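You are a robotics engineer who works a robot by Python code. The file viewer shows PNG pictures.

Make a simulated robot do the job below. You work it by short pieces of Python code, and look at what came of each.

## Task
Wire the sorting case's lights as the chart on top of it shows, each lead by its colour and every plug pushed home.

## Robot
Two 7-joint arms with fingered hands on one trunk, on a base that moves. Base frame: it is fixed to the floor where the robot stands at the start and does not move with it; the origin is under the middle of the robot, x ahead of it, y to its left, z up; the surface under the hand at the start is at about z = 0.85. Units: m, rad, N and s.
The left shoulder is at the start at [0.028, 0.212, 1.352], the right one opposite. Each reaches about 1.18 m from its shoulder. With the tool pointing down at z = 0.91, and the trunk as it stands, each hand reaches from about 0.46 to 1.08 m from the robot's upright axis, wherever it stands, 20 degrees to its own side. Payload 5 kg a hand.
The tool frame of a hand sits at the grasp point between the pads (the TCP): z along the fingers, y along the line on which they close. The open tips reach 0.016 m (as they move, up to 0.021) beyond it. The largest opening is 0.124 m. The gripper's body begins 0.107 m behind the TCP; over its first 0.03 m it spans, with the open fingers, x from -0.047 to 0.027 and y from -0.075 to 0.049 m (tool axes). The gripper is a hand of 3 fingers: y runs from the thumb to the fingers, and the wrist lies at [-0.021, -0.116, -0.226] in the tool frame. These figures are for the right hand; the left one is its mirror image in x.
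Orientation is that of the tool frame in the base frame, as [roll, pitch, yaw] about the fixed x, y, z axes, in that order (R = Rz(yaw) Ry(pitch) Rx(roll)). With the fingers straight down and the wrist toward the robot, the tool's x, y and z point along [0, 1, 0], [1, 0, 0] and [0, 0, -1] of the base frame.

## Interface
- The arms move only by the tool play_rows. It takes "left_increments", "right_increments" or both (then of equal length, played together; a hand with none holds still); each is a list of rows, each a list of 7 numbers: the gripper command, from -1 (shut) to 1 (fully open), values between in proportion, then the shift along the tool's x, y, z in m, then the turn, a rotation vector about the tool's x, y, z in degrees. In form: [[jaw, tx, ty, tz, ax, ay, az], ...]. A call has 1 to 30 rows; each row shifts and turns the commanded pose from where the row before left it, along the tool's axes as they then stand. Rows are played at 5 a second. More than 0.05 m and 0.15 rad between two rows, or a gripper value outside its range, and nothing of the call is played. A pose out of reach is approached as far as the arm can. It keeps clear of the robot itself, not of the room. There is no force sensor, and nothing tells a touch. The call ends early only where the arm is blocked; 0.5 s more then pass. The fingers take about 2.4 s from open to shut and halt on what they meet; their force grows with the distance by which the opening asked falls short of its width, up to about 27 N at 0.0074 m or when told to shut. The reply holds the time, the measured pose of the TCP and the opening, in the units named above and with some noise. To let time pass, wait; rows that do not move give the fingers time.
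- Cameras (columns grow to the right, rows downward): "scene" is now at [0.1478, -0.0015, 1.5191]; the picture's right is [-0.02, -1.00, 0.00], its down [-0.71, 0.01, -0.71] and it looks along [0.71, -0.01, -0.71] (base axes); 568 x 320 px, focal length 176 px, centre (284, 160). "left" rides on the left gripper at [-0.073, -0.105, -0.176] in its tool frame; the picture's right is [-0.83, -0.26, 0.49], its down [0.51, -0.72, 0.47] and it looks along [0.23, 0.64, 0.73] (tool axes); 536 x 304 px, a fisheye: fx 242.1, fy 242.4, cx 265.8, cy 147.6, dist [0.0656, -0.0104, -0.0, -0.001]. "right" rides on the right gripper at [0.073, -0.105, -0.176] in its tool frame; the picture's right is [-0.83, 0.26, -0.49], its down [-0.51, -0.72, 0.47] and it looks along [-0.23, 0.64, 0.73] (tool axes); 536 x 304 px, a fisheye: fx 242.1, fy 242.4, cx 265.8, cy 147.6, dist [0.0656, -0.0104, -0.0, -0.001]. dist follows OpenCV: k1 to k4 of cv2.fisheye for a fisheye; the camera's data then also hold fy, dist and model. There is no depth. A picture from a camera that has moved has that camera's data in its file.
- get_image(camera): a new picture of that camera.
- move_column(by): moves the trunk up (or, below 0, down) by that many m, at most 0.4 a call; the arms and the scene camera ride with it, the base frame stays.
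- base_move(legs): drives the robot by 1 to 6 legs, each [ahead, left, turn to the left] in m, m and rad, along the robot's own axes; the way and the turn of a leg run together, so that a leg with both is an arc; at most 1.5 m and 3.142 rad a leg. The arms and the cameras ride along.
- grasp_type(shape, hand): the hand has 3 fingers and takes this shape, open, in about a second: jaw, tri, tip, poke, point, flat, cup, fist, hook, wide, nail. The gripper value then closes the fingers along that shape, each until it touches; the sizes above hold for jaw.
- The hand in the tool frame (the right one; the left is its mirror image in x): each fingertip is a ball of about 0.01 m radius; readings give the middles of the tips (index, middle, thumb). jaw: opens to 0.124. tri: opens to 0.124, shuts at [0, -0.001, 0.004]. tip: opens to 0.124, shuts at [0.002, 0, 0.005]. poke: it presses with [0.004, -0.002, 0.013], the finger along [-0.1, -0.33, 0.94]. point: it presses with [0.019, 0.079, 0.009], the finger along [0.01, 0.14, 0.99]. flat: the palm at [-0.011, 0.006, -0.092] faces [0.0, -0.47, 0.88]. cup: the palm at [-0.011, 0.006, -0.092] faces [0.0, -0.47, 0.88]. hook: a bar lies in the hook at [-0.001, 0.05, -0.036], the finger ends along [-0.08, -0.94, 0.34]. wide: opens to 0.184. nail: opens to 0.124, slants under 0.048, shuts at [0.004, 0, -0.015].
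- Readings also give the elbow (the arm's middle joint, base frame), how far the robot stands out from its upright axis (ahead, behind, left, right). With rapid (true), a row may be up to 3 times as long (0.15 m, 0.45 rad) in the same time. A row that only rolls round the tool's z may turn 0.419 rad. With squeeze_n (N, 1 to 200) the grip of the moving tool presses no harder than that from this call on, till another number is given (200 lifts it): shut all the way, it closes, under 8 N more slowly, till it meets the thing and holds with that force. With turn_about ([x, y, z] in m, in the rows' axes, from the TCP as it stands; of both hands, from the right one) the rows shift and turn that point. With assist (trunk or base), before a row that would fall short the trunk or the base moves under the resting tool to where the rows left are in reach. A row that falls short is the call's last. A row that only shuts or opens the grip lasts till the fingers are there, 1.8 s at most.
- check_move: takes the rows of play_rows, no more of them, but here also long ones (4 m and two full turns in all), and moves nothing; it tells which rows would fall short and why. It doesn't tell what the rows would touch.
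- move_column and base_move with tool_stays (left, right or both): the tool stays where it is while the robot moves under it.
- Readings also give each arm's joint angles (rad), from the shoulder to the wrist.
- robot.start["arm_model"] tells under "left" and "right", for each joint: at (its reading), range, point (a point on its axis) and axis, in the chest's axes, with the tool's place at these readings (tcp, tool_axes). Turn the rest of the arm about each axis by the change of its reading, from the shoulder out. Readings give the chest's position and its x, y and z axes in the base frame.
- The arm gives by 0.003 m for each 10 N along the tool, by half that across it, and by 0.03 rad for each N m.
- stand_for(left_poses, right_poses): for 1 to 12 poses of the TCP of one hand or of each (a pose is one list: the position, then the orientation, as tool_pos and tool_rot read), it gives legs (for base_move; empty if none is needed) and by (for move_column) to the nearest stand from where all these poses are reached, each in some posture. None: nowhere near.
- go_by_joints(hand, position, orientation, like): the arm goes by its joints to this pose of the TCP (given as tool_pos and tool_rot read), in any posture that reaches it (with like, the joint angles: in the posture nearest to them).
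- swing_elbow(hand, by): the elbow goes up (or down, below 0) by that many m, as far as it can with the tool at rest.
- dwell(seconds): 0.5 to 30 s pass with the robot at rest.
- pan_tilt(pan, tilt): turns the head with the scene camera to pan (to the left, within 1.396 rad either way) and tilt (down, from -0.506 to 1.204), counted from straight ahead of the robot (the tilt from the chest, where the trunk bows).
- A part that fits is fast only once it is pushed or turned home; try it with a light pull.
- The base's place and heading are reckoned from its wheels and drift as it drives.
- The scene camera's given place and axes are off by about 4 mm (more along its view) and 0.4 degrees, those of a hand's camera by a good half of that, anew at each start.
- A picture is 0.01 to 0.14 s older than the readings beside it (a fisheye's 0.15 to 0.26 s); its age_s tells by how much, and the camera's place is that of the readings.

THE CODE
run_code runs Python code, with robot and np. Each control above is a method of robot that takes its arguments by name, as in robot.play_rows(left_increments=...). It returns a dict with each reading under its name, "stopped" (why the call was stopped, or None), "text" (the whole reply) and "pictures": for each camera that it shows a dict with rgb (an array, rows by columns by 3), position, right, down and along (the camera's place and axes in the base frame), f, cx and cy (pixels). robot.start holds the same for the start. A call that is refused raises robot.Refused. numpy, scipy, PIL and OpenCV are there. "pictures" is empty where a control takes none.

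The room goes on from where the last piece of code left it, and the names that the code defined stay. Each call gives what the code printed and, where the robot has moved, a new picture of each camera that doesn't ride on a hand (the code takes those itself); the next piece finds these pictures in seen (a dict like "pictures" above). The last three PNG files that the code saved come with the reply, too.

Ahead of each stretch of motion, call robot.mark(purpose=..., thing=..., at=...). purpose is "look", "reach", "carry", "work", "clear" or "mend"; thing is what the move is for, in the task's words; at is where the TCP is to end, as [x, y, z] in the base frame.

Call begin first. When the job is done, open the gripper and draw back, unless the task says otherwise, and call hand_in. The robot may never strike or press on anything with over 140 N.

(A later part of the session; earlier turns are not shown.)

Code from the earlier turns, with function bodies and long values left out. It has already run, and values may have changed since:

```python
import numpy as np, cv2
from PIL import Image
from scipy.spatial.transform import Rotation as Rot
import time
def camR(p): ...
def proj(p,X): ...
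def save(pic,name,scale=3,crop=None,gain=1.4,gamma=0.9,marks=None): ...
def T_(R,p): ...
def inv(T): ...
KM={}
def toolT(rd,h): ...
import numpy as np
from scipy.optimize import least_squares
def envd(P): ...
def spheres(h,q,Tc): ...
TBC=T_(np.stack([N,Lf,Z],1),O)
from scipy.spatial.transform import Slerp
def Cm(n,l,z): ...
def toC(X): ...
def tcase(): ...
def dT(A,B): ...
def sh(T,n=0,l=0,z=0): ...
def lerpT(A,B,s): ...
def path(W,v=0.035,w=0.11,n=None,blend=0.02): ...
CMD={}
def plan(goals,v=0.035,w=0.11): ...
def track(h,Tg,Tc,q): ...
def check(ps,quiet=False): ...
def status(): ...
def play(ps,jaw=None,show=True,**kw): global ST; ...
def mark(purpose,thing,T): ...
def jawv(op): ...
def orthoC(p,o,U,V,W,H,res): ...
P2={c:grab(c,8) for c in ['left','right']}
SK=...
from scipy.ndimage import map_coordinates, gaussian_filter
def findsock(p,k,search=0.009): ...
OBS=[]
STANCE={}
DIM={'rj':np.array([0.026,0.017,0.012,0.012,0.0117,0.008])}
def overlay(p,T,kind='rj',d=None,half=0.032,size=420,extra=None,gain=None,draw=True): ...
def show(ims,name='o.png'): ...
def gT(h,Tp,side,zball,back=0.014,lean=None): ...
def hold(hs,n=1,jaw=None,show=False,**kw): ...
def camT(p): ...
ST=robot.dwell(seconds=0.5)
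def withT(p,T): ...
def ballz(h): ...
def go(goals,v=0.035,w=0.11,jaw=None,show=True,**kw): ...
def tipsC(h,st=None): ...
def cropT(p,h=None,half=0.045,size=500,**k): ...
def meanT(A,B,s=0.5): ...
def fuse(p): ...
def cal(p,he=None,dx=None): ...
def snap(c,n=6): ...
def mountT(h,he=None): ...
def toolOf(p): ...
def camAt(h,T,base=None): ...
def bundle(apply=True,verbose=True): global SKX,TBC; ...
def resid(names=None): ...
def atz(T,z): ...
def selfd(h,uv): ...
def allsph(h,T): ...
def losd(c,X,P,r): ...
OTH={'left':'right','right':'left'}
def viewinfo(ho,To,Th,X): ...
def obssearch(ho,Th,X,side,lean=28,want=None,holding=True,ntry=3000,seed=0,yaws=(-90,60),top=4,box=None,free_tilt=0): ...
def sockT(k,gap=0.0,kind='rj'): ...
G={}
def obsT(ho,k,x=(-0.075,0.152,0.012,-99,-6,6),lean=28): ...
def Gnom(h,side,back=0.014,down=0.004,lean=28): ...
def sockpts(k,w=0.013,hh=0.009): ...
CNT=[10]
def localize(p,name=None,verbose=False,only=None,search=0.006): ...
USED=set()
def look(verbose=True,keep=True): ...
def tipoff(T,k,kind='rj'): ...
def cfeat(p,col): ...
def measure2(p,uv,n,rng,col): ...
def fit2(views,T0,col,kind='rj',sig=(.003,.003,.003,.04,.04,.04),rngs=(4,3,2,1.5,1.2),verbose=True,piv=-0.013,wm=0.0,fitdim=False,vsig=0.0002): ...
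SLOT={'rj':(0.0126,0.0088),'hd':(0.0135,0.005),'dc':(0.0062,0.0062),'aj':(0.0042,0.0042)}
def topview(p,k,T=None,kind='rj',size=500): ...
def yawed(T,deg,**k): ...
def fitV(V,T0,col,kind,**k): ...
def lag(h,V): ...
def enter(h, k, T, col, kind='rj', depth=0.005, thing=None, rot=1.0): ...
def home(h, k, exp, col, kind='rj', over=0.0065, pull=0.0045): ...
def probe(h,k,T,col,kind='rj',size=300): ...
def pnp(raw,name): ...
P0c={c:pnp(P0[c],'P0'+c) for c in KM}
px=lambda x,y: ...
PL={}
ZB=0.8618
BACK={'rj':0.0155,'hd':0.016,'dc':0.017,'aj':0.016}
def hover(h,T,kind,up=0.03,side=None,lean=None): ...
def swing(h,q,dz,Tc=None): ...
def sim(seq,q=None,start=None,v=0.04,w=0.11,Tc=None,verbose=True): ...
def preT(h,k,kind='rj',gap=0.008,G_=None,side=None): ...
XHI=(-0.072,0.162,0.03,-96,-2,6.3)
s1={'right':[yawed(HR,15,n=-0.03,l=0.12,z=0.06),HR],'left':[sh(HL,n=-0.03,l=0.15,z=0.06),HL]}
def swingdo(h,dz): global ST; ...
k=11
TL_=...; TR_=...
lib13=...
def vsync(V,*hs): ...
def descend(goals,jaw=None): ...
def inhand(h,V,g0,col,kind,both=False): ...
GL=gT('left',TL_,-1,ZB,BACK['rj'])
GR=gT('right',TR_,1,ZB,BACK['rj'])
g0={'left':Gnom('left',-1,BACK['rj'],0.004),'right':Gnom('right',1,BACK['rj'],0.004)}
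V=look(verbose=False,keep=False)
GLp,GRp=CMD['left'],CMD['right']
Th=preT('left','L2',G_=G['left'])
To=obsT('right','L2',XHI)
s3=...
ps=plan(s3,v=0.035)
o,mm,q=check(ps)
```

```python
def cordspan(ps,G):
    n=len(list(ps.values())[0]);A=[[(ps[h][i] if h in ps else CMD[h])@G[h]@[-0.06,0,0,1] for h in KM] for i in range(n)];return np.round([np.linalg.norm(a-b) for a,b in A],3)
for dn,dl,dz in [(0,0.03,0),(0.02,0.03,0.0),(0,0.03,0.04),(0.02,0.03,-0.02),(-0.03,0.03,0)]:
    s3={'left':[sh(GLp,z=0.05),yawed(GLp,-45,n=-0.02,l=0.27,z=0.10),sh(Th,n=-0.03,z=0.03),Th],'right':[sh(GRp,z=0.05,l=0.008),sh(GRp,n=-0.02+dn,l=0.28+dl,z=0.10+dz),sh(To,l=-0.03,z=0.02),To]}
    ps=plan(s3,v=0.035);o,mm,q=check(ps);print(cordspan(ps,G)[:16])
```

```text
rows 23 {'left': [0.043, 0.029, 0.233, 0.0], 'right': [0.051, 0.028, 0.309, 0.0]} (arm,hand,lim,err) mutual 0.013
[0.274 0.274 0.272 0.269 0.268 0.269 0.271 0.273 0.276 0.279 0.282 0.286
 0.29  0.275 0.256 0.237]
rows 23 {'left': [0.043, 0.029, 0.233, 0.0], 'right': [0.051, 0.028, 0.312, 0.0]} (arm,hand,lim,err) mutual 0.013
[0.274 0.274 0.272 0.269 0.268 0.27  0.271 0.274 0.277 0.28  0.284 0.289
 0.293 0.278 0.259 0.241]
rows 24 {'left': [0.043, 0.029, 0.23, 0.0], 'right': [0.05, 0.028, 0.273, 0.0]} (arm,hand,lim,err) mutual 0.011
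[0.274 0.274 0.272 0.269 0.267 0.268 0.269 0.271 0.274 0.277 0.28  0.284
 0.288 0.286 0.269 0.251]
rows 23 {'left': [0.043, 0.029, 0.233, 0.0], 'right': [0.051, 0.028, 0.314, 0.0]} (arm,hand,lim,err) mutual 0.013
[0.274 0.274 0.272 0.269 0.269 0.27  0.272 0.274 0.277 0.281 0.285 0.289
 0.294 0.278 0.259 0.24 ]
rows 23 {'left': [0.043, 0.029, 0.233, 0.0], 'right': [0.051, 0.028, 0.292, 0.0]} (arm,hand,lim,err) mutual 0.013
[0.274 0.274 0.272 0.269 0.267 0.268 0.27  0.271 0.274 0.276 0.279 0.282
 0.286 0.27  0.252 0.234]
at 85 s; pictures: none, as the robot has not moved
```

```python
lib14='''
from scipy.ndimage import gaussian_filter1d
def plan(goals,v=0.035,w=0.11,start=None,smooth=0.35):
    start=start or CMD;W={h:[start[h]]+list(x) for h,x in goals.items()};m=max(len(x) for x in W.values())
    for h in W: W[h]+= [W[h][-1]]*(m-len(W[h]))
    cs=[0]
    for i in range(m-1):
        c=1e-3
        for h in W:
            d=dT(W[h][i],W[h][i+1]);c=max(c,np.linalg.norm(d[:3])/v,np.radians(np.linalg.norm(d[3:]))/w)
        cs.append(cs[-1]+c)
    cs=np.array(cs);tot=cs[-1];n=max(1,int(np.ceil(tot*1.3+(0.5 if tot>1 else 0))));K=400;xs=np.linspace(0,tot,K+1)
    u=np.linspace(0,1,n+1);e=0.2;s=np.where(u<e,u*u/(2*e),np.where(u>1-e,(1-e)-(1-u)**2/(2*e),u-e/2))/(1-e);out={}
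    for h in W:
        P=np.stack([np.interp(xs,cs,[T[k,3] for T in W[h]]) for k in range(3)],1);Q=Slerp(cs,Rot.from_matrix([T[:3,:3] for T in W[h]]))(np.clip(xs,0,tot)).as_quat()
        for i in range(1,K+1):
            if Q[i]@Q[i-1]<0: Q[i]*=-1
        D=np.hstack([P,Q])
        if m>2:
            E=np.vstack([2*D[0]-D[:0:-1],D,2*D[-1]-D[-2::-1]]);D=gaussian_filter1d(E,min(K/5,smooth*K/tot),axis=0)[K:2*K+1]
        D=np.stack([np.interp(s*tot,xs,D[:,k]) for k in range(7)],1)
        out[h]=[T_(Rot.from_quat(d[3:]).as_matrix(),d[:3]) for d in D];out[h][0]=W[h][0];out[h][-1]=W[h][-1]
    return out
def sim(seq,q=None,start=None,v=0.04,w=0.11,Tc=None,verbose=True,G_=None):
    Tc=tcase() if Tc is None else Tc;q={h:np.array(ST[h+'_joint angles']) for h in KM} if q is None else {h:x.copy() for h,x in q.items()};C_=dict(start or CMD)
    for st in seq:
        if 'swing' in st: h,dz=st['swing'];q[h]=swing(h,q[h],dz,Tc);continue
        ps=plan(st,v,w,C_);n=len(list(ps.values())[0])-1;o={h:[9,9,9,0] for h in ps};mm=9;mi=0
        for i in range(n+1):
            S={}
            for h in KM:
                if h in ps: q[h],e=track(h,ps[h][i],Tc,q[h])
                T,P,r=spheres(h,q[h],Tc);S[h]=(P,r)
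                if h in ps:
                    c=envd(P)-r;m=KM[h];o[h]=[min(o[h][0],c[:10].min()),min(o[h][1],c[10:].min()),min(o[h][2],np.minimum(q[h]-m['lo'],m['hi']-q[h]).min()),max(o[h][3],e)]
            d=np.linalg.norm(S['left'][0][:,None]-S['right'][0][None],axis=2)-S['left'][1][:,None]-S['right'][1][None]
            if d.min()<mm: mm=d.min();mi=(i,*[int(x) for x in np.unravel_index(d.argmin(),d.shape)])
        sp=''
        if G_:
            A=[[(ps[h][i] if h in ps else C_[h])@G_[h]@[-0.06,0,0,1] for h in KM] for i in range(n+1)];A=[np.linalg.norm(a-b) for a,b in A];sp='span %.3f max %.3f'%(A[0],max(A[1:]))
        for h in ps: C_[h]=ps[h][-1]
        if verbose: print(' n',n,' '.join('%s arm %.3f hand %.3f lim %.2f err %.3f elb %s|'%(h[0],*x,S[h][0][2].round(2)) for h,x in o.items()),'mut %.3f'%mm,mi,sp)
    return q,C_
'''
exec(lib14)
for dl in(0.02,0.04):
    s3={'left':[sh(GLp,z=0.05),yawed(GLp,-45,n=-0.02,l=0.25,z=0.10),sh(Th,n=-0.03,z=0.03),Th],'right':[sh(GRp,z=0.05,l=0.004),sh(GRp,n=-0.02,l=0.25+dl,z=0.10),sh(To,l=-0.04,z=0.02),To]}
    sim([s3],G_=G,v=0.035)
```

```text
n 23 l arm 0.043 hand 0.029 lim 0.24 err 0.000 elb [-0.44  0.67  1.21]| r arm 0.051 hand 0.028 lim 0.31 err 0.000 elb [-0.51 -0.08  0.99]| mut 0.016 (3, 10, 10) span 0.274 max 0.274
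 n 24 l arm 0.043 hand 0.029 lim 0.24 err 0.000 elb [-0.44  0.67  1.21]| r arm 0.050 hand 0.028 lim 0.31 err 0.000 elb [-0.51 -0.08  0.99]| mut 0.016 (3, 10, 10) span 0.274 max 0.274
at 85 s; pictures: none, as the robot has not moved
```

```python
mark('carry','the yellow lead',Th)
go(s3,v=0.035)
def inspect(h,k,col,kind='rj',big=False,sig=(.003,.002,.002,.04,.04,.04)):
    V=look();vsync(V)
    T=fitV(V,toolOf(V[h])@G[h],col,kind,rngs=(5,4,3,2,1.5,1.2),sig=sig);print('tip-socket',tipoff(T,k,kind),'in hand',((inv(toolOf(V[h]))@T)[:3,3]*1e3).round(1))
    show([overlay(V[h],T,kind,size=400,half=0.03),overlay(V[OTH[h]],T,kind,size=400,half=0.03),topview(V[OTH[h]],k,T,kind,size=400)])
    if big: save(V[OTH[h]],'l.png',2,gain=1.3)
    return T,V
T,V=inspect('left','L2','yellow',big=True)
```

```text
t 90.9
 left at [-0.0319  0.2708  0.9059] off [ 1.4  1.4 -0.1] mm [ 0.   0.1 -0. ] deg open 0.0092 clr 0.041/0.035 q [ 1.33  0.9  -1.38  1.57  1.56 -0.64 -1.07] tips [[-1.7, 15.5, 5.0], [-1.8, -16.2, 2.8]]
 right at [-0.0734  0.1105  0.926 ] off [ 2.6  2.5 -0.9] mm [ 0.  -0.2 -0.1] deg open 0.0079 clr 0.115/0.047 q [ 0.88  0.01 -0.81  1.53 -0.35 -1.67  0.53] tips [[2.9, 14.2, 6.0], [1.0, -17.3, 3.4]]
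left ['BUZZ', 'Bin', 'Din'] [ 0.3  0.4  0.1 -0.4  0.8  0.1] res 0.24
right ['Bout', 'Cin', 'Din'] [-0.   0.7  0.9  0.1 -0.1 -0. ] res 0.05
sync left [ 1.4  1.3 -0.2] [ 0.07  0.08 -0.01]; sync right [ 1.7  0.6 -1.3] [ 0.02 -0.18 -0.01]; 
plug [-0.0165  0.2704  0.8946] rpy [0.7 1.6 0.2] d [ 2.1 -1.  -1.7] sd [0.4 0.2 0.4] [0.8 0.8 0.5] n [19, 43] mad px 0.12 
tip-socket [-4.5   0.46 -2.65] in hand [ 9.   0.6 16.8]
at 91 s; pictures: scene, o.png, l.png
```

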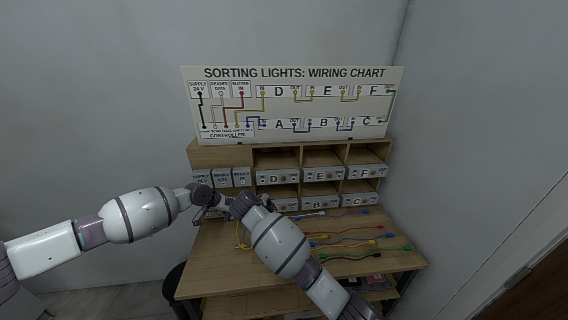

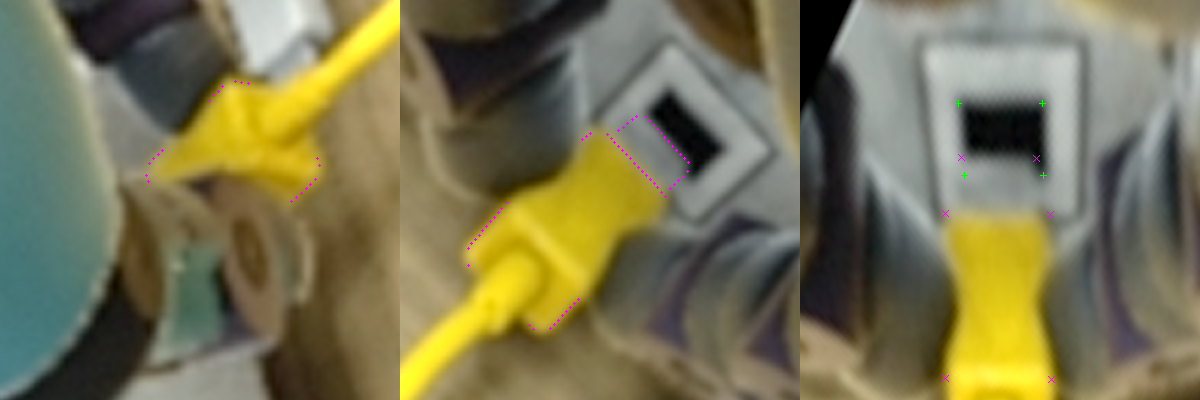

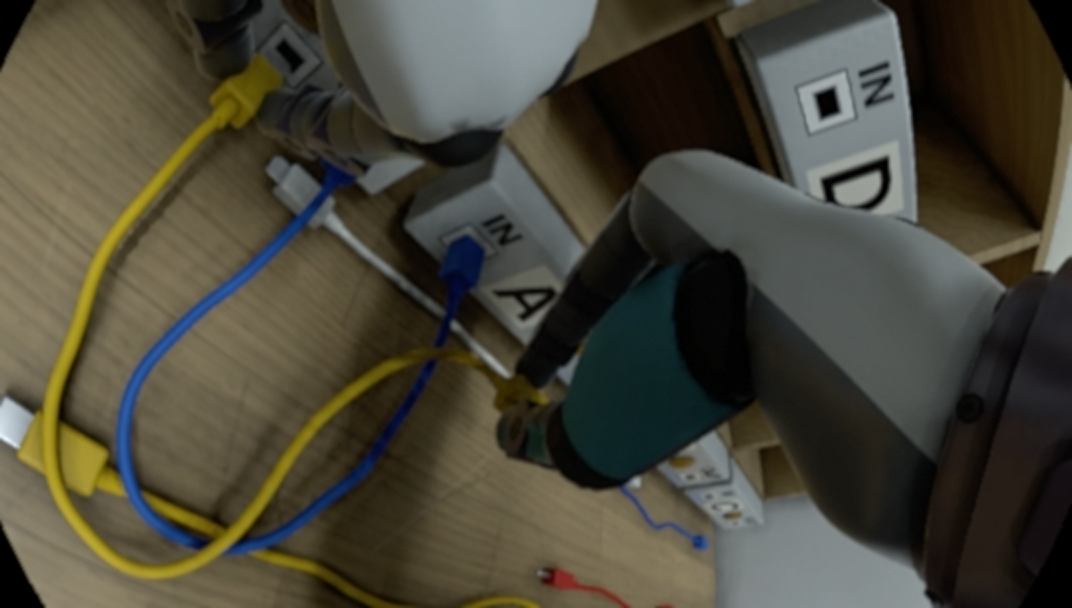

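```python
lib15='''
def localize(p,name=None,verbose=False,only=None,search=0.006):
    raw=p.get('raw',p);got=[];raw['dx']=np.zeros(6);h=raw['cam']
    for k in (only or SK):
        if k in USED: continue
        o=findsock(cal(raw),k,search)
        if o and o['qual']<(0.17 if k in('BUZZ','BZin','POWER','SUP') else 0.11) and o['ctr']<0.75 and abs(o['l']-SK[k][0])<search and abs(o['z']-SK[k][1])<search and selfd(h,o['uv'])>4: got.append(o)
    while got:
        X=np.array([Cm(0,*SK[o['k']]) for o in got]);uv=np.array([o['uv'] for o in got]);sg=np.array([0.05+0.7*o['qual'] for o in got])[:,None]
        s=least_squares(lambda y:np.r_[((proj(cal(raw,dx=y*1e-3),X)-uv)/sg).ravel(),y[:3]/0.6,y[3:]/0.6],np.zeros(6));e=np.linalg.norm(s.fun[:-6].reshape(-1,2)*sg,axis=1)
        if e.max()>0.17 and len(got)>1: got.pop(int(np.argmax([o['qual']*(1+5*x) for o,x in zip(got,e)])));continue
        raw['dx']=s.x*1e-3;break
    if name:
        for o in got: OBS.append(dict(p=raw,k=o['k'],uv=o['uv'],name=name))
    if verbose: print(h,[(o['k'],round(float(o['qual']),2)) for o in got],(raw['dx']*1e3).round(1))
    return cal(raw)
'''
exec(lib15)
OBS[:]=[o for o in OBS if not(o['name'].startswith('V') and o['name'].endswith('left') and o['k'] in('Bin','Ein') and int(o['name'][1:-4])>=CNT[0]-3)]
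V={c:localize(V[c],verbose=True) for c in KM}
T=fitV(V,toolOf(V['left'])@g0['left'],'yellow','rj',rngs=(5,4,3,2,1.5,1.2));print(tipoff(T,'L2'),((inv(toolOf(V['left']))@T)[:3,3]*1e3).round(1),(g0['left'][:3,3]*1e3).round(1))
```

```text
left [('BUZZ', 0.08), ('Din', 0.07)] [ 0.4  0.4  0.2 -0.1  0.1 -0.1]
right [('Bout', 0.09), ('Cin', 0.09), ('Din', 0.04)] [-0.   0.7  0.9  0.1 -0.1 -0. ]
plug [-0.0165  0.2704  0.8944] rpy [0.8 2.3 0.3] d [-0.9 -1.3 -2.3] sd [0.4 0.2 0.4] [0.8 0.8 0.5] n [21, 41] mad px 0.12 
[-4.47  0.53 -2.96] [ 8.9  0.5 16.9] [10.8 -1.  15.3]
at 91 s; pictures: none, as the robot has not moved
```

```python
lib16='''
HOME={'rj':-0.0002,'hd':-0.0002,'dc':-0.0002,'aj':-0.0002}
def seat(h,k,exp,col,kind='rj',over=0.0105,tug=0.001):
    d=HOME[kind]-exp[0,3]+over;dz=-0.27*over
    go({h:[sh(CMD[h],n=d,z=dz)]},v=0.003,show=False)
    T,im1,V=probe(h,k,sockT(k,-DIM[kind][3]+0.001,kind),col,kind,size=330)
    if T[0,3]<-0.0013: print('NOT FLUSH');return False,T,[im1],V
    go({h:[sh(CMD[h],n=-over+0.001-tug,z=-dz)]},v=0.005,show=False)
    T,im2,V=probe(h,k,T,col,kind,size=330)
    return T[0,3]>-0.0013,T,[im1,im2],V
def letgo(h,k,T,col,kind='rj',op=None):
    mark('clear','the %s lead'%col,sh(CMD[h],n=-0.012,z=0.03))
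    hold([h],1,jaw={h:jawv(op or DIM[kind][1]+0.011)});USED.add(k)
    return probe(h,k,T,col,kind,size=330)
def insert(h,k,T,col,kind='rj',**kw):
    T2,Ve,exp=enter(h,k,T,col,kind,depth=0.006);ims=[topview(Ve[OTH[h]],k,T2,kind,size=330)];ok=False;V=Ve
    if tipoff(T2,k,kind)[0]>2.3:
        ok,T2,i2,V=seat(h,k,exp,col,kind,**kw);ims+=i2
        if ok: T2,im,V=letgo(h,k,T2,col,kind);ims.append(im)
    show(ims);print('OK' if ok else 'NOT DONE');return ok,T2,V
'''
exec(lib16)
ok,T,V=insert('left','L2',sh(T,n=-0.0003,z=0.0003),'yellow')
```

```text
entered [ 2.68 -1.23  0.15] rpy [ 0.4  0.5 -0.9] lag [-3.  -0.6  0.7]
face [-0.1 -0.8 -0.1] rpy [ 0.8 -0.   2. ] lag [-8.3 -1.2  2.6] read [-6.1 -0.6  3.5] inhand [ 7.2  0.1 15.4]
face [ 0.1 -0.1 -0.8] rpy [ 1.3 -0.4 -1.6] lag [2.1 0.4 0.8] read [1.5 0.2 0.4] inhand [ 6.4  0.9 17.1]
face [ 0.3 -0.3 -0.3] rpy [ 2.7 -0.5 -0.7] lag [-1.1 -0.7  0. ] read [-0.9 -0.4 -0.7] inhand [10.   0.  17.6]
OK
at 98 s; pictures: scene, o.png
```

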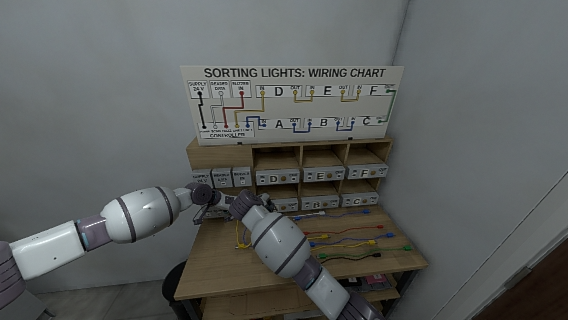

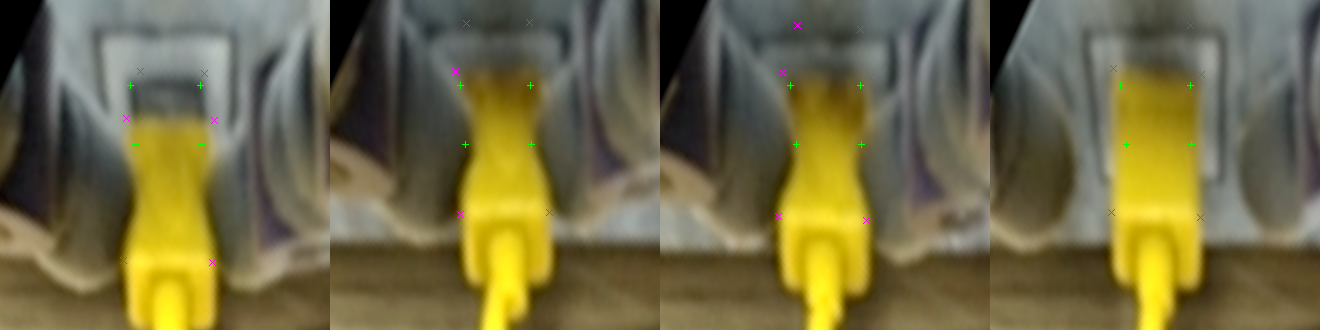

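```python
G['right']=Gnom('right',1,0.0155,0.0048)
Th=preT('right','Din',G_=G['right']);To=obsT('left','Din');L0=CMD['left'];R0=CMD['right']
s4={'left':[sh(L0,n=-0.012,z=0.03),yawed(L0,35,n=-0.05,l=0.085,z=0.10),sh(To,l=0.035,z=-0.01),To],'right':[sh(R0,z=0.01,l=-0.005),yawed(R0,45,z=0.08,l=-0.01,n=-0.01),sh(Th,n=-0.03,l=-0.02,z=-0.01),Th]}
sim([s4],v=0.035)
```

```text
n 26 l arm 0.034 hand 0.022 lim 0.14 err 0.000 elb [-0.39  0.61  1.21]| r arm 0.083 hand 0.043 lim 0.33 err 0.000 elb [-0.44 -0.23  1.11]| mut 0.033 (23, 10, 13)
at 98 s; pictures: none, as the robot has not moved
```

```python
mark('carry','the yellow lead',Th)
go(s4,v=0.035,show=False)
T,V=inspect('right','Din','yellow',big=True)
```

```text
left [] [0. 0. 0. 0. 0. 0.]
right [] [0. 0. 0. 0. 0. 0.]
sync left [0.7 0.6 0.9] [-0.05 -0.2   0.21]; sync right [ 0.2  0.8 -0.8] [0.18 0.33 0.31]; 
plug [-0.016   0.1435  1.0761] rpy [ 3.4 -2.2 -5.8] d [ 4.   0.1 -0.7] sd [0.6 0.2 0.4] [1.4 1.4 0.8] n [37, 5] mad px 0.12 
tip-socket [-4.08 -1.62 -0.57] in hand [-13.8  -2.1  17.9]
at 103 s; pictures: scene, o.png, l.png
```

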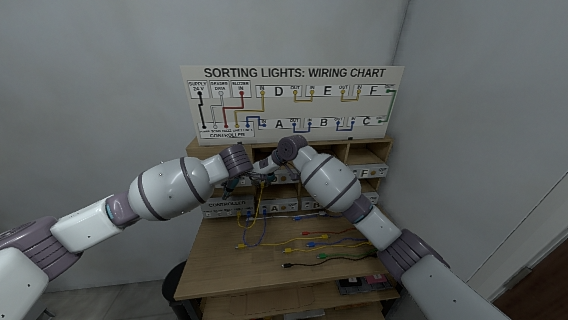

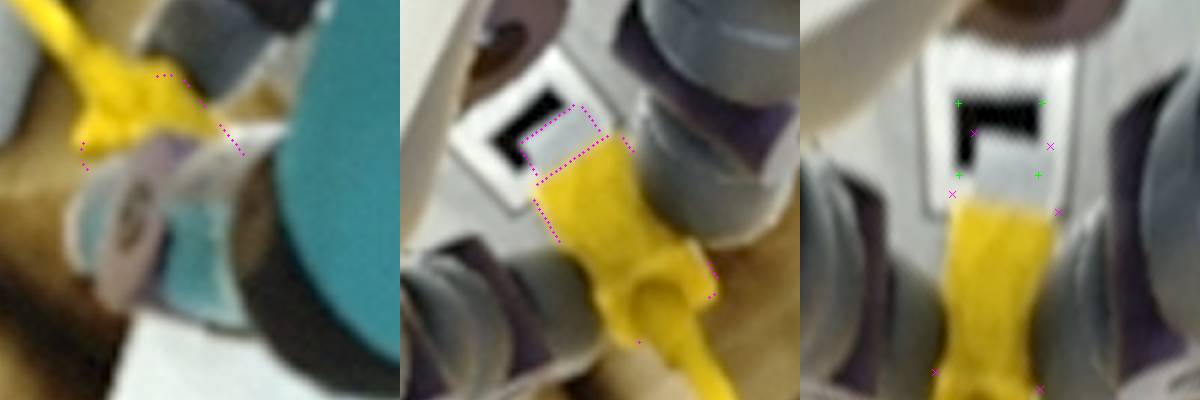

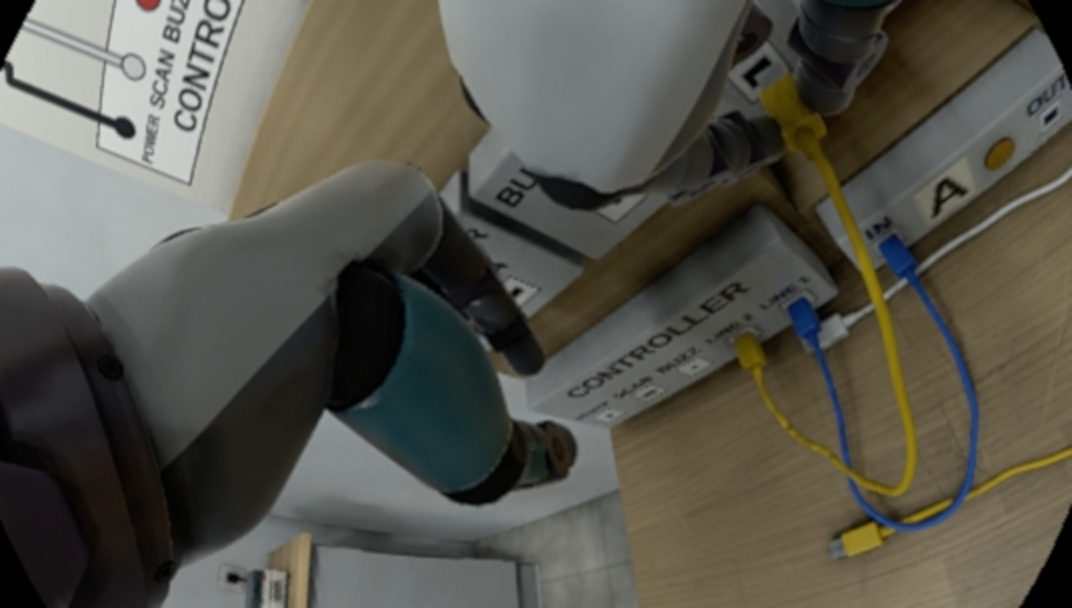

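```python
lib17='''
KINDOF={k:'rj' for k in SK};KINDOF.update(POWER='dc',SUP='dc',SCAN='hd',DATA='hd',BUZZ='aj',BZin='aj')
PLATE=np.array([0.0115,0.011,0.0003])
def basis(p,k,uv0,R,sg,pl=None,SS=4):
    pl=PLATE if pl is None else pl
    g=np.arange(-(R+4)*SS,(R+4)*SS+1)/SS;U,Vv=np.meshgrid(g+uv0[0],g+uv0[1])
    a=(U-p['cx'])/p['f'];b=(Vv-p['cy'])/p['fy'];td=np.hypot(a,b)+1e-9;th=td.copy();kk=p['dist']
    for i in range(6): th=td/(1+kk[0]*th**2+kk[1]*th**4+kk[2]*th**6+kk[3]*th**8)
    D=np.stack([a/td*np.sin(th),b/td*np.sin(th),np.cos(th)],-1)@camR(p).T@TBC[:3,:3];c=toC(p['position']);t=-c[0]/D[...,0]
    l=c[1]+t*D[...,1]-SK[k][0];z=c[2]+t*D[...,2]-SK[k][1];e=0.00015
    def box(w,h): return np.clip((w-np.abs(l))/e+.5,0,1)*np.clip((h-np.abs(z))/e+.5,0,1)
    w,hh=SLOT[KINDOF[k]];sl=box(w/2,hh/2) if KINDOF[k] in('rj','hd') else np.clip((w/2-np.hypot(l,z))/e+.5,0,1)
    inner=box(pl[0]-pl[2],pl[1]-pl[2]);outer=box(pl[0]+pl[2],pl[1]+pl[2])
    return [gaussian_filter(x,sg*SS) for x in(inner-sl,outer-inner,sl)],SS
BLUR={'left':0.75,'right':0.95}
def corner(p,k,X,R=4,pl=None,sg=None,det=False):
    uv=proj(p,Cm(*X));h=p['cam']
    if selfd(h,uv)<R+1 or (Cm(*X)-p['position'])@p['along']<0.03: return None
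    u0=np.round(uv).astype(int);B,SS=basis(p,k,u0,R,sg or BLUR[h],pl);I=cfeat(p,'lum')[u0[1]-R:u0[1]+R+1,u0[0]-R:u0[0]+R+1].ravel();yy,xx=np.mgrid[-R:R+1,-R:R+1];c=(R+4)*SS
    def fitat(d):
        bs=[map_coordinates(b,[(c+(yy-d[1])*SS).ravel(),(c+(xx-d[0])*SS).ravel()],order=1) for b in B]
        m=1+0.33*bs[0]-0.55*bs[1]-0.9*bs[2];A=np.stack([m,bs[0],bs[1]],1);lam=np.array([0,0.15,0.15]);co=np.linalg.solve(A.T@A+np.diag(lam**2),A.T@I);return I-A@co,co
    best=min(((np.std(fitat((a,b))[0]),a,b) for a in(-1.5,0,1.5) for b in(-1.5,0,1.5)))
    s=least_squares(lambda d:fitat(d)[0],np.array(best[1:])+0.01,diff_step=None,x_scale=1,max_nfev=12,bounds=(-3.5,3.5));e,co=fitat(s.x);q=np.std(e)/(np.std(I)+1e-6)
    if det: return q,e,co
    if q>0.26 or np.abs(s.x).max()>3 or 0.33+co[1]/co[0]<0.1: return None
    return dict(k=k,X=np.array(X),uv=uv+s.x,qual=q)
def corners(p,skip=()):
    out=[];c=toC(p['position'])
    for k in SK:
        l,z=SK[k];d=np.array([0,l,z])-c;dist=np.linalg.norm(d)
        if k in skip or 0.011*d[0]/dist/dist*242<3.5: continue
        for a in(-1,1):
            for b in(-1,1):
                o=corner(p,k,(0,l+a*PLATE[0],z+b*PLATE[1]))
                if o: out.append(o)
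    return out
'''
exec(lib17)
for p,k in[(P2['left'],'L2'),(P2['left'],'SUP'),(P2['right'],'Ain')]:
    p=cal(p);X=(0,*SK[k])
    best=[]
    for w in(0.011,0.0115,0.012):
        for hh in(0.0105,0.011,0.0115):
            for sg in(0.6,0.8,1.0):
                best.append((round(np.mean([corner(p,k,(0,X[1]+a*0.009,X[2]+b*0.008),R=7,pl=np.array([w,hh,0.0003]),sg=sg,det=True)[0] for a,b in((1,-1),(-1,-1))]),3),w,hh,sg))
    print(k,sorted(best)[:3],corner(p,k,X,R=9,det=True)[2])
save(V['right'],'r.png',2,gain=1.3)
```

```text
L2 [(np.float64(0.168), 0.0115, 0.0105, 0.8), (np.float64(0.196), 0.0115, 0.0105, 0.6), (np.float64(0.196), 0.012, 0.0105, 0.8)] [71.13400945  3.54866074 -6.8807754 ]
SUP [(np.float64(0.135), 0.0115, 0.011, 0.8), (np.float64(0.143), 0.0115, 0.0105, 0.8), (np.float64(0.151), 0.012, 0.0105, 0.8)] [ 95.37408158  -2.2774526  -29.80126978]
Ain [(np.float64(0.138), 0.0115, 0.0105, 1.0), (np.float64(0.149), 0.0115, 0.0105, 0.8), (np.float64(0.163), 0.011, 0.0105, 1.0)] [ 78.4200612    1.69488458 -22.63141198]
at 103 s; pictures: r.png
```

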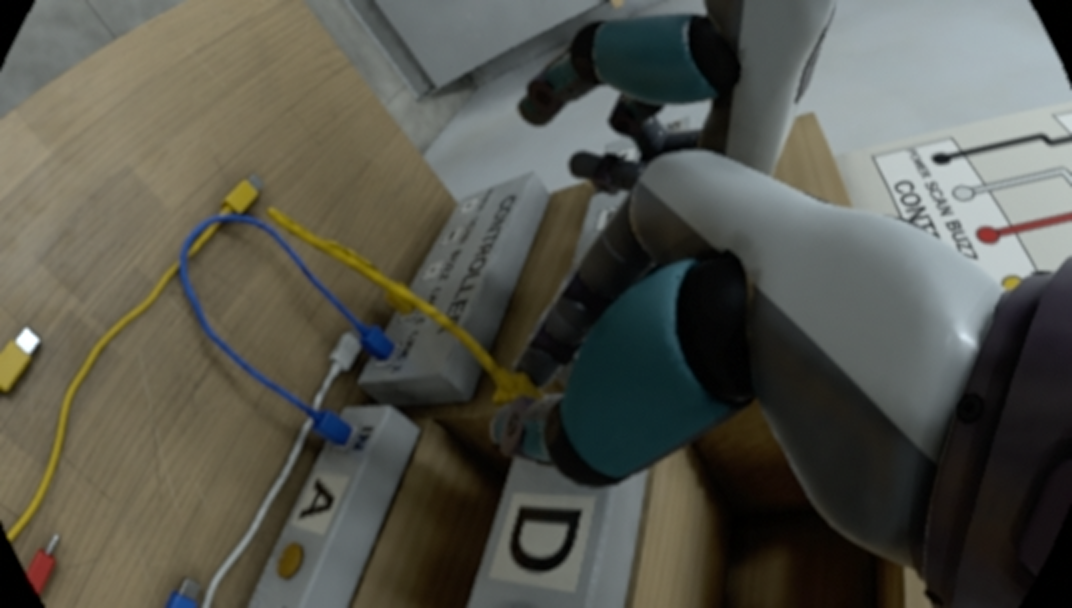

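```python
PLATE[:]=[0.0115,0.0107,0.0003];BLUR['left']=0.8
lib18='''
FEAT={}
for i,(a,b) in enumerate([('A','D'),('B','E'),('C','F')]):
    for nm in(a,b):
        l,z=SK[nm+'out'];FEAT[nm]=(l+0.093,z+0.005,0.046,0.046);FEAT[nm+'o']=(l+0.001,z+0.022,0.042,0.018)
        FEAT[nm+'i']=(SK[nm+'in'][0],z+0.022,0.026,0.018)
for i in range(4): FEAT['ctl%d'%i]=(0.383-0.043*i,0.958,0.043,0.026)
for k in('POWER','SCAN','BUZZ','L2','L1'): FEAT['t'+k]=(SK[k][0],SK[k][1]+0.023,0.044,0.016)
for k in('SUP','DATA','BZin'): FEAT['t'+k]=(SK[k][0],SK[k][1]+0.033,0.06,0.038)
FRES=0.0004
def fvis(p,f):
    l,z,w,hh=FEAT[f];X=np.array([(0,l+a*w/2,z+b*hh/2) for a in(-1,0,1) for b in(-1,1)]);c=toC(p['position']);h=p['cam']
    if min((Cm(*x)-p['position'])@p['along'] for x in X)<0.03: return 0
    uv=proj(p,np.array([Cm(*x) for x in X]))
    if min(selfd(h,u) for u in uv)<1: return 0
    if 'st' in p:
        o=OTH[h];P,r=allsph(o,inv(TBC)@toolT(p['st'],o))
        if min(losd(c,x,P[:-1],r[:-1]) for x in X)<0.002: return 0
    J=np.stack([(uv[4]-uv[0])/w,(uv[1]-uv[0])/hh],1);return np.linalg.svd(J)[1][-1]*1e-3
def fpatch(p,f,m=0):
    l,z,w,hh=FEAT[f];return orthoC(p,(0,l+w/2+m,z+hh/2+m),(0,-1,0),(0,0,-1),w+2*m,hh+2*m,FRES).mean(2)
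REF={}
def mkrefs(pics):
    for f in FEAT:
        v=[fvis(p,f) for p in pics];i=int(np.argmax(v))
        if v[i]>0.25 and v[i]>REF.get(f,(0,0))[1]: REF[f]=(fpatch(pics[i],f),v[i])
def feats(p):
    out=[]
    for f,(ref,rv) in REF.items():
        v=fvis(p,f)
        if v<0.22: continue
        m=0.004;im=fpatch(p,f,m);hp=lambda x:(gaussian_filter(x,1.5)-gaussian_filter(x,20)).astype(np.float32);Mx=cv2.matchTemplate(gaussian_filter(im,1.5).astype(np.float32),gaussian_filter(ref,1.5).astype(np.float32),cv2.TM_CCOEFF_NORMED)
        iy,ix=np.unravel_index(Mx.argmax(),Mx.shape)
        if Mx.max()<0.86 or not(0<iy<Mx.shape[0]-1 and 0<ix<Mx.shape[1]-1): continue
        sp=lambda a,b,c:0.5*(a-c)/(a-2*b+c);dx=ix+sp(*Mx[iy,ix-1:ix+2])-m/FRES;dy=iy+sp(*Mx[iy-1:iy+2,ix])-m/FRES;l,z=FEAT[f][:2]
        out.append(dict(k=f,X=np.array([0,l,z]),uv=proj(p,Cm(0,l-dx*FRES,z-dy*FRES)),sg=0.08+1.5*(1-Mx.max())+0.08*v/rv))
    return out
def localize(p,name=None,verbose=False,only=None,search=0.006):
    raw=p.get('raw',p);got=[];raw['dx']=np.zeros(6);h=raw['cam'];q=cal(raw)
    for k in SK:
        if k in USED: continue
        o=findsock(q,k,search)
        if o and o['qual']<(0.17 if k in('BUZZ','BZin','POWER','SUP') else 0.11) and o['ctr']<0.75 and abs(o['l']-SK[k][0])<search and abs(o['z']-SK[k][1])<search and selfd(h,o['uv'])>4:
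            o['X']=np.array([0,*SK[k]]);o['sg']=0.05+0.7*o['qual'];o['sock']=True;got.append(o)
    for o in corners(q,skip=[o['k'] for o in got]): o['sg']=0.1+0.8*o['qual'];o['k']='c'+o['k'];got.append(o)
    got+=feats(q);e=[0];drop=[]
    while got:
        X=np.array([Cm(*o['X']) for o in got]);uv=np.array([o['uv'] for o in got]);sg=np.array([o['sg'] for o in got])[:,None]
        s=least_squares(lambda y:np.r_[((proj(cal(raw,dx=y*1e-3),X)-uv)/sg).ravel(),y[:3]/0.6,y[3:]/0.6],np.zeros(6),loss='soft_l1',f_scale=1.5);e=np.linalg.norm(s.fun[:-6].reshape(-1,2),axis=1)
        if e.max()>2.5: drop.append(got.pop(int(e.argmax()))['k']);continue
        raw['dx']=s.x*1e-3;break
    if name:
        for o in got:
            if o.get('sock'): OBS.append(dict(p=raw,k=o['k'],uv=o['uv'],name=name))
    if verbose: print(h,' '.join(o['k'] for o in got),'| dropped',' '.join(drop),(raw['dx']*1e3).round(1),'e %.1f'%np.mean(e))
    return cal(raw)
'''
exec(lib18)
pics={}
for o in OBS:
    if o['name'] not in STANCE: pics.setdefault(o['name'],[]).append(o)
pics=[cal(g[0]['p']) for g in pics.values() if len(g)>=2]+[cal(P0c[c]) for c in KM]
mkrefs(pics)
tiles=[]
for f,(r_,v) in REF.items():
    t=np.zeros((130,150),np.uint8);a=np.clip(r_/r_.max()*255,0,255).astype(np.uint8);t[:a.shape[0],:a.shape[1]]=a;cv2.putText(t,'%s %.2f'%(f,v),(0,126),0,0.4,255);tiles.append(t)
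while len(tiles)%10: tiles.append(tiles[0]*0)
Image.fromarray(np.vstack([np.hstack(tiles[i:i+10]) for i in range(0,len(tiles),10)])).save('p.png')
t0=time.time();V={c:localize(V[c],verbose=True) for c in KM};print(time.time()-t0)
```

```text
left cBZin A ctl1 ctl2 ctl3 | dropped  [ 0.8  0.8 -0.3 -0.2  0.2  0.1] e 0.4
right A ctl2 | dropped  [ 0.3  0.5 -0.1 -0.1  0.1 -0.1] e 0.3
1.7984375953674316
at 103 s; pictures: p.png
```

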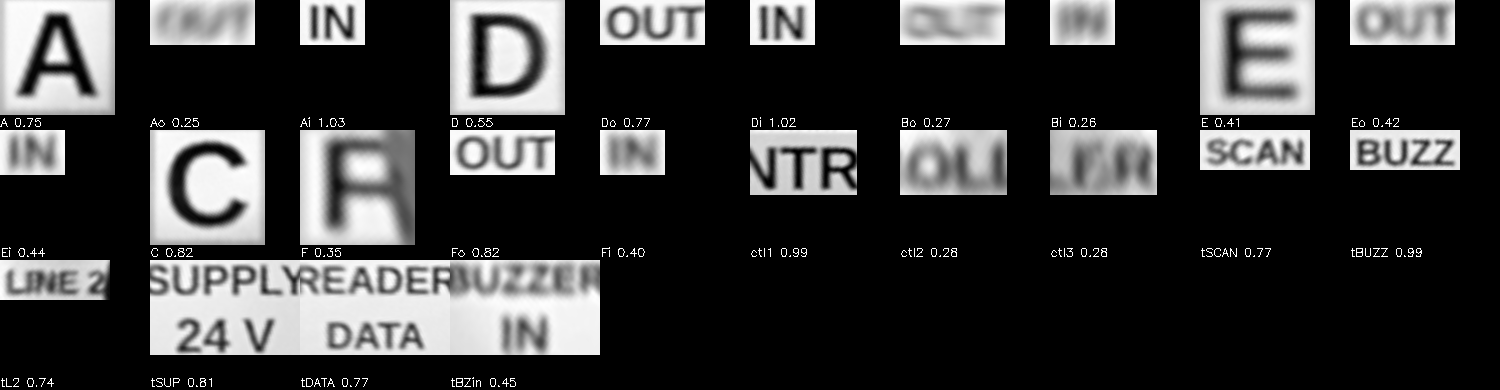

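```python
for nm in 'ABCDEF': REF[nm+'i']=REF['Ai'];REF[nm+'o']=REF['Do']
del REF['F']
print({f:round(fvis(V['right'],f),2) for f in('D','A','Di')},[ (a,b,np.round((corner(V['left'],'Din',(0,SK['Din'][0]+a*PLATE[0],SK['Din'][1]+b*PLATE[1]),det=True) or [9])[0],2)) for a in(-1,1) for b in(-1,1)])
lib18b='''
def fvis(p,f,strict=False):
    l,z,w,hh=FEAT[f];X=np.array([(0,l+a*w/2,z+b*hh/2) for a in(-1,0,1) for b in(-1,1)]);c=toC(p['position']);h=p['cam']
    if min((Cm(*x)-p['position'])@p['along'] for x in X)<0.03: return 0
    uv=proj(p,np.array([Cm(*x) for x in X]))
    if min(selfd(h,u) for u in uv)<(1 if strict else -3): return 0
    if 'st' in p and strict:
        o=OTH[h];P,r=allsph(o,inv(TBC)@toolT(p['st'],o))
        if min(losd(c,x,P[:-1],r[:-1]) for x in X)<0.002: return 0
    J=np.stack([(uv[4]-uv[0])/w,(uv[1]-uv[0])/hh],1);return np.linalg.svd(J)[1][-1]*1e-3
def mkrefs(pics):
    for f in FEAT:
        v=[fvis(p,f,True) for p in pics];i=int(np.argmax(v))
        if v[i]>0.25 and v[i]>REF.get(f,(0,0))[1]*1.3: REF[f]=(fpatch(pics[i],f),v[i]);print('ref',f,round(v[i],2))
'''
exec(lib18b)
V={c:localize(V[c],verbose=True) for c in KM};vsync(V)
T=fitV(V,T,'yellow','rj',rngs=(3,2,1.5,1.2),sig=(.003,.002,.002,.04,.04,.04));print(tipoff(T,'Din'),((inv(toolOf(V['right']))@T)[:3,3]*1e3).round(1))
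show([overlay(V['right'],T,size=400,half=0.03),overlay(V['left'],T,size=400,half=0.03),topview(V['left'],'Din',T,size=400)])
```

```text
{'D': 0, 'A': np.float64(0.38), 'Di': 0} [(-1, -1, np.float64(0.58)), (-1, 1, np.float64(0.5)), (1, -1, np.float64(0.35)), (1, 1, np.float64(0.36))]
left cBZin A ctl1 ctl2 ctl3 | dropped  [ 0.8  0.8 -0.3 -0.2  0.2  0.1] e 0.4
right A ctl2 | dropped  [ 0.3  0.5 -0.1 -0.1  0.1 -0.1] e 0.3
sync left [-0.9 -0.2 -0.7] [ 0.02 -0.    0.  ]; sync right [ 0.4 -0.4  0.3] [ 0.01 -0.01  0.  ]; 
plug [-0.0182  0.1433  1.0766] rpy [ 3.8 -3.5 -6.4] d [-2.1 -0.3  0.3] sd [0.4 0.2 0.4] [1.2 1.2 0.6] n [42, 13] mad px 0.11 
[-6.28 -1.94  0.21] [-11.6  -1.9  16.5]
at 103 s; pictures: o.png
```

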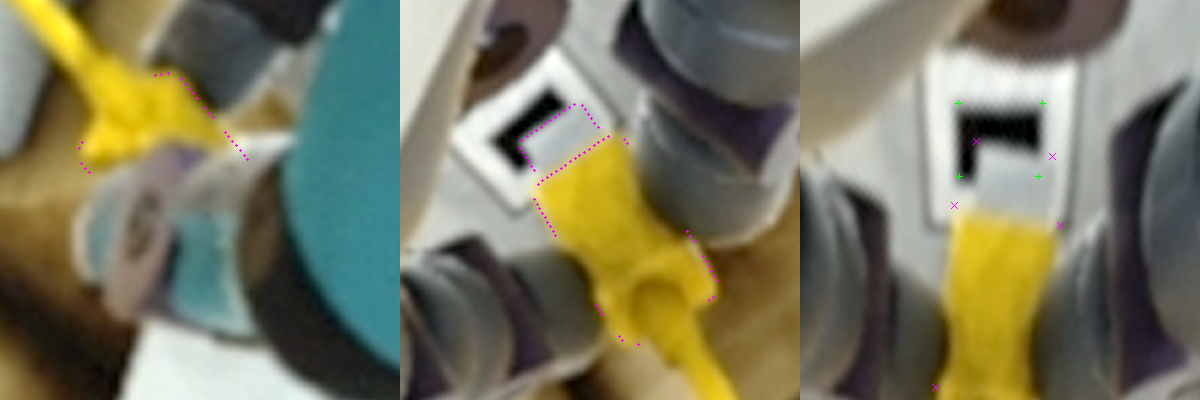

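```python
p=V['left'];l,z=SK['Din'];uv=proj(p,Cm(0,l,z)).round().astype(int)
print(cfeat(p,'lum')[uv[1]-2,uv[0]-20:uv[0]+20].round().astype(int))
for R in(3,4):
  print([(a,np.round(corner(p,'Din',(0,l+a*0.0063,z+0.0044),R=R,det=True)[0],2),(lambda o:None if o is None else (o['uv']-proj(p,Cm(*o['X']))).round(2))(corner(p,'Din',(0,l+a*0.0063,z+0.0044),R=R))) for a in(-1,0,1)])
print(selfd('right',proj(V['right'],Cm(0,FEAT['D'][0]+0.023,FEAT['D'][1]))),proj(V['right'],Cm(0,FEAT['D'][0]-0.023,FEAT['D'][1]+0.023)))
```

```text
[27 28 29 30 34 38 35 31 46 62 68 67 67 68 66 61 48 30 14  2  0  1  2 13
 26 38 46 50 49 47 46 49 52 50 41 30 28 34 41 45]
[(-1, np.float64(0.21), array([0.49, 0.11])), (0, np.float64(0.13), array([0.59, 0.08])), (1, np.float64(0.07), array([-0.31,  0.66]))]
[(-1, np.float64(0.27), None), (0, np.float64(0.28), None), (1, np.float64(0.07), array([-0.25,  0.66]))]
-7.402965545654297 [286.16480119 297.84498085]
at 103 s; pictures: none, as the robot has not moved
```

```python
lib19='''
def corners(p,skip=()):
    out=[];c=toC(p['position'])
    for k in SK:
        l,z=SK[k];d=np.array([0,l,z])-c;dist=np.linalg.norm(d)
        if k in skip or 0.011*d[0]/dist/dist*242<3.5: continue
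        for a in(-1,1):
            for b in(-1,1):
                o=corner(p,k,(0,l+a*PLATE[0],z+b*PLATE[1]))
                if o: out.append(o)
            if k not in USED and KINDOF[k] in('rj','hd'):
                w,hh=SLOT[KINDOF[k]];o=corner(p,k,(0,l+a*w/2,z+hh/2+0.001),R=3)
                if o and o['qual']<0.2: o['qual']*=0.5;out.append(o)
    return out
'''
exec(lib19)
lib18b=lib18b.replace('(1 if strict else -3)','(1 if strict else -9)');exec(lib18b)
V={c:localize(V[c],verbose=True) for c in KM};vsync(V)
T=fitV(V,T,'yellow','rj',rngs=(3,2,1.5,1.2),sig=(.003,.002,.002,.04,.04,.04));print(tipoff(T,'Din'),((inv(toolOf(V['right']))@T)[:3,3]*1e3).round(1))
show([overlay(V['right'],T,size=400,half=0.03),topview(V['left'],'Din',T,size=400)])
```

```text
left cDATA cBZin cDin A ctl1 ctl2 ctl3 | dropped  [ 0.8  0.6 -1.  -0.4 -0.1  0.2] e 0.9
right A ctl2 | dropped  [ 0.3  0.5 -0.1 -0.1  0.1 -0.1] e 0.3
sync left [-0.3 -0.4  0.5] [-0.    0.02 -0.01]; sync right [0. 0. 0.] [0. 0. 0.]; 
plug [-0.0187  0.143   1.0772] rpy [ 4.3 -4.  -6.1] d [-0.4 -0.4  0.6] sd [0.4 0.2 0.4] [1.2 1.2 0.6] n [43, 15] mad px 0.12 
[-6.79 -2.23  0.98] [-11.5  -2.3  15.7]
at 103 s; pictures: o.png
```

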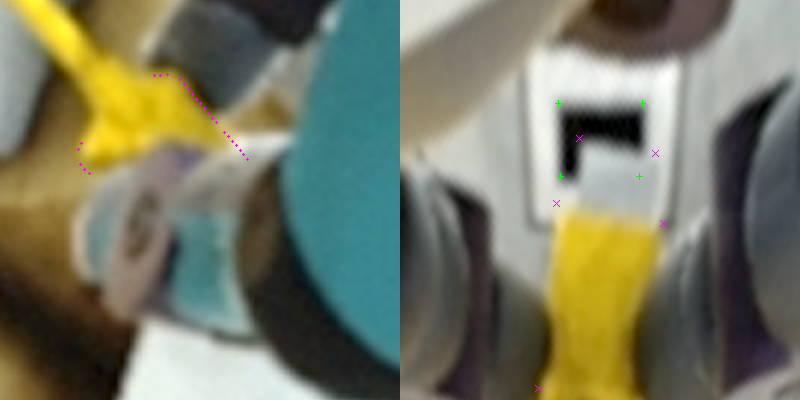

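```python
SG_=(.003,.002,.0015,.02,.02,.08)
T=fitV(V,toolOf(V['right'])@G['right'],'yellow','rj',rngs=(5,4,3,2,1.5,1.2),sig=SG_,wm=0.6);print(tipoff(T,'Din'),((inv(toolOf(V['right']))@T)[:3,3]*1e3).round(1))
def align(h,k,T,V,col,kind='rj',gap=0.003):
    G[h]=inv(toolOf(V[h]))@T;new=sockT(k,gap,kind)@inv(T)@CMD[h];mark('carry','the %s lead'%col,new);go({h:[new]},v=0.005,w=0.04,show=False)
def inspect(h,k,col,kind='rj',big=False,sig=SG_,wm=0.6):
    V=look();vsync(V)
    T=fitV(V,toolOf(V[h])@G[h],col,kind,rngs=(5,4,3,2,1.5,1.2),sig=sig,wm=wm);print('tip-socket',tipoff(T,k,kind),'in hand',((inv(toolOf(V[h]))@T)[:3,3]*1e3).round(1))
    show([overlay(V[h],T,kind,size=360,half=0.03),overlay(V[OTH[h]],T,kind,size=360,half=0.03),topview(V[OTH[h]],k,T,kind,size=360)])
    if big: save(V[OTH[h]],'l.png',2,gain=1.3)
    return T,V
align('right','Din',T,V,'yellow')
T,V=inspect('right','Din','yellow')
```

```text
plug [-0.0187  0.1425  1.077 ] rpy [ 1.4 -2.6 -7.3] d [ 0.9 -0.2 -0.1] sd [0.5 0.2 0.4] [0.8 0.7 0.5] n [56, 15] mad px 0.11 
[-6.81 -2.93  0.45] [-11.3  -2.8  15.9]
left BZin cDATA cDin A ctl1 ctl2 | dropped  [ 0.4  0.8  0.4 -0.5  0.5 -0.1] e 1.1
right A ctl2 | dropped  [-0.4 -0.2  0.  -0.  -0.   0.3] e 1.9
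sync left [ 0.7  1.  -0.7] [ 0.   -0.03  0.06]; sync right [0.2 0.3 1.1] [-0.08 -0.37 -0.23]; 
plug [-0.0133  0.1465  1.0784] rpy [-2.1 -2.   5.3] d [ 1.6  1.1 -0.3] sd [0.4 0.2 0.4] [0.8 0.7 0.4] n [62, 8] mad px 0.18 
tip-socket [-1.32  3.69  1.69] in hand [-13.   -0.7  16.5]
at 105 s; pictures: scene, o.png
```

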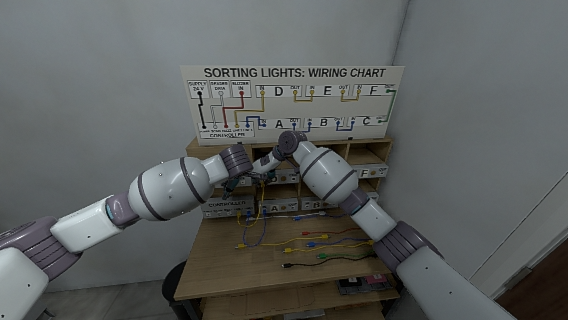

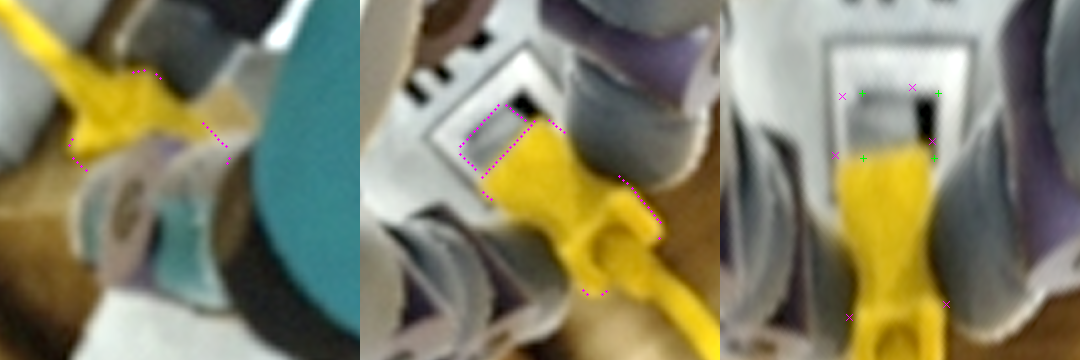

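```python
status()
def align(h,k,T,V,col,kind='rj',gap=0.003,rot=1.0):
    G[h]=inv(toolOf(V[h]))@T;goal=sockT(k,gap,kind)
    if rot<1:
        tip=T_(np.eye(3),[DIM[kind][3],0,0]);goal=T_(lerpT(T,goal,rot)[:3,:3],(goal@tip)[:3,3])@inv(tip)
    new=goal@inv(T)@CMD[h];mark('carry','the %s lead'%col,new);go({h:[new]},v=0.004,w=0.03,show=False)
align('right','Din',T,V,'yellow',gap=0.0035,rot=0.6)
status()
T,V=inspect('right','Din','yellow')
```

```text
t 104.8
 left at [-0.078   0.2965  1.0895] off [ 0.8 -0.4  0.5] mm [-0. -0.  0.] deg open 0.0261 clr 0.164/0.031 q [ 1.38  0.73 -1.15  1.92  0.46 -1.87  1.02] tips [[-1.8, 22.9, 4.5], [-0.4, -23.5, 4.4]]
 right at [-0.0311  0.1448  1.0878] off [ 0.9 -0.2  0.1] mm [-0. -0. -0.] deg open 0.0067 clr 0.054/0.032 q [ 1.26  0.26 -0.79  1.45  1.23 -1.35 -1.12] tips [[2.6, 14.5, 5.8], [0.7, -16.7, 3.8]]
t 106.2
 left at [-0.078   0.2966  1.0897] off [ 0.8 -0.3  0.7] mm [-0.1 -0.  -0. ] deg open 0.0261 clr 0.164/0.031 q [ 1.38  0.73 -1.15  1.92  0.46 -1.87  1.02] tips [[-1.8, 22.9, 4.5], [-0.4, -23.5, 4.4]]
 right at [-0.0328  0.1425  1.0853] off [ 1.3 -0.4 -1.4] mm [-0.2  0.3 -0. ] deg open 0.0067 clr 0.058/0.035 q [ 1.25  0.27 -0.78  1.46  1.21 -1.34 -1.05] tips [[2.6, 14.5, 5.8], [0.7, -16.7, 3.8]]
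left BZin cDATA cDin A ctl1 ctl2 | dropped cDin [ 0.6  0.5 -0.1 -0.4  0.6 -0. ] e 1.0
right A ctl2 | dropped  [-0.5  0.6 -0.4 -0.2 -0.1  0.1] e 0.7
sync left [-0.1 -0.4  0.3] [-0.02 -0.   -0.02]; sync right [ 0.6 -0.9 -1. ] [-0.15  0.21  0.1 ]; 
plug [-0.0152  0.1425  1.0757] rpy [-1.5 -0.5  2.7] d [-0.3 -0.2 -0.1] sd [0.4 0.2 0.4] [0.8 0.6 0.4] n [59, 8] mad px 0.07 
tip-socket [-3.2  -0.83 -1.25] in hand [-12.7  -0.7  16.5]
at 106 s; pictures: scene, o.png
```

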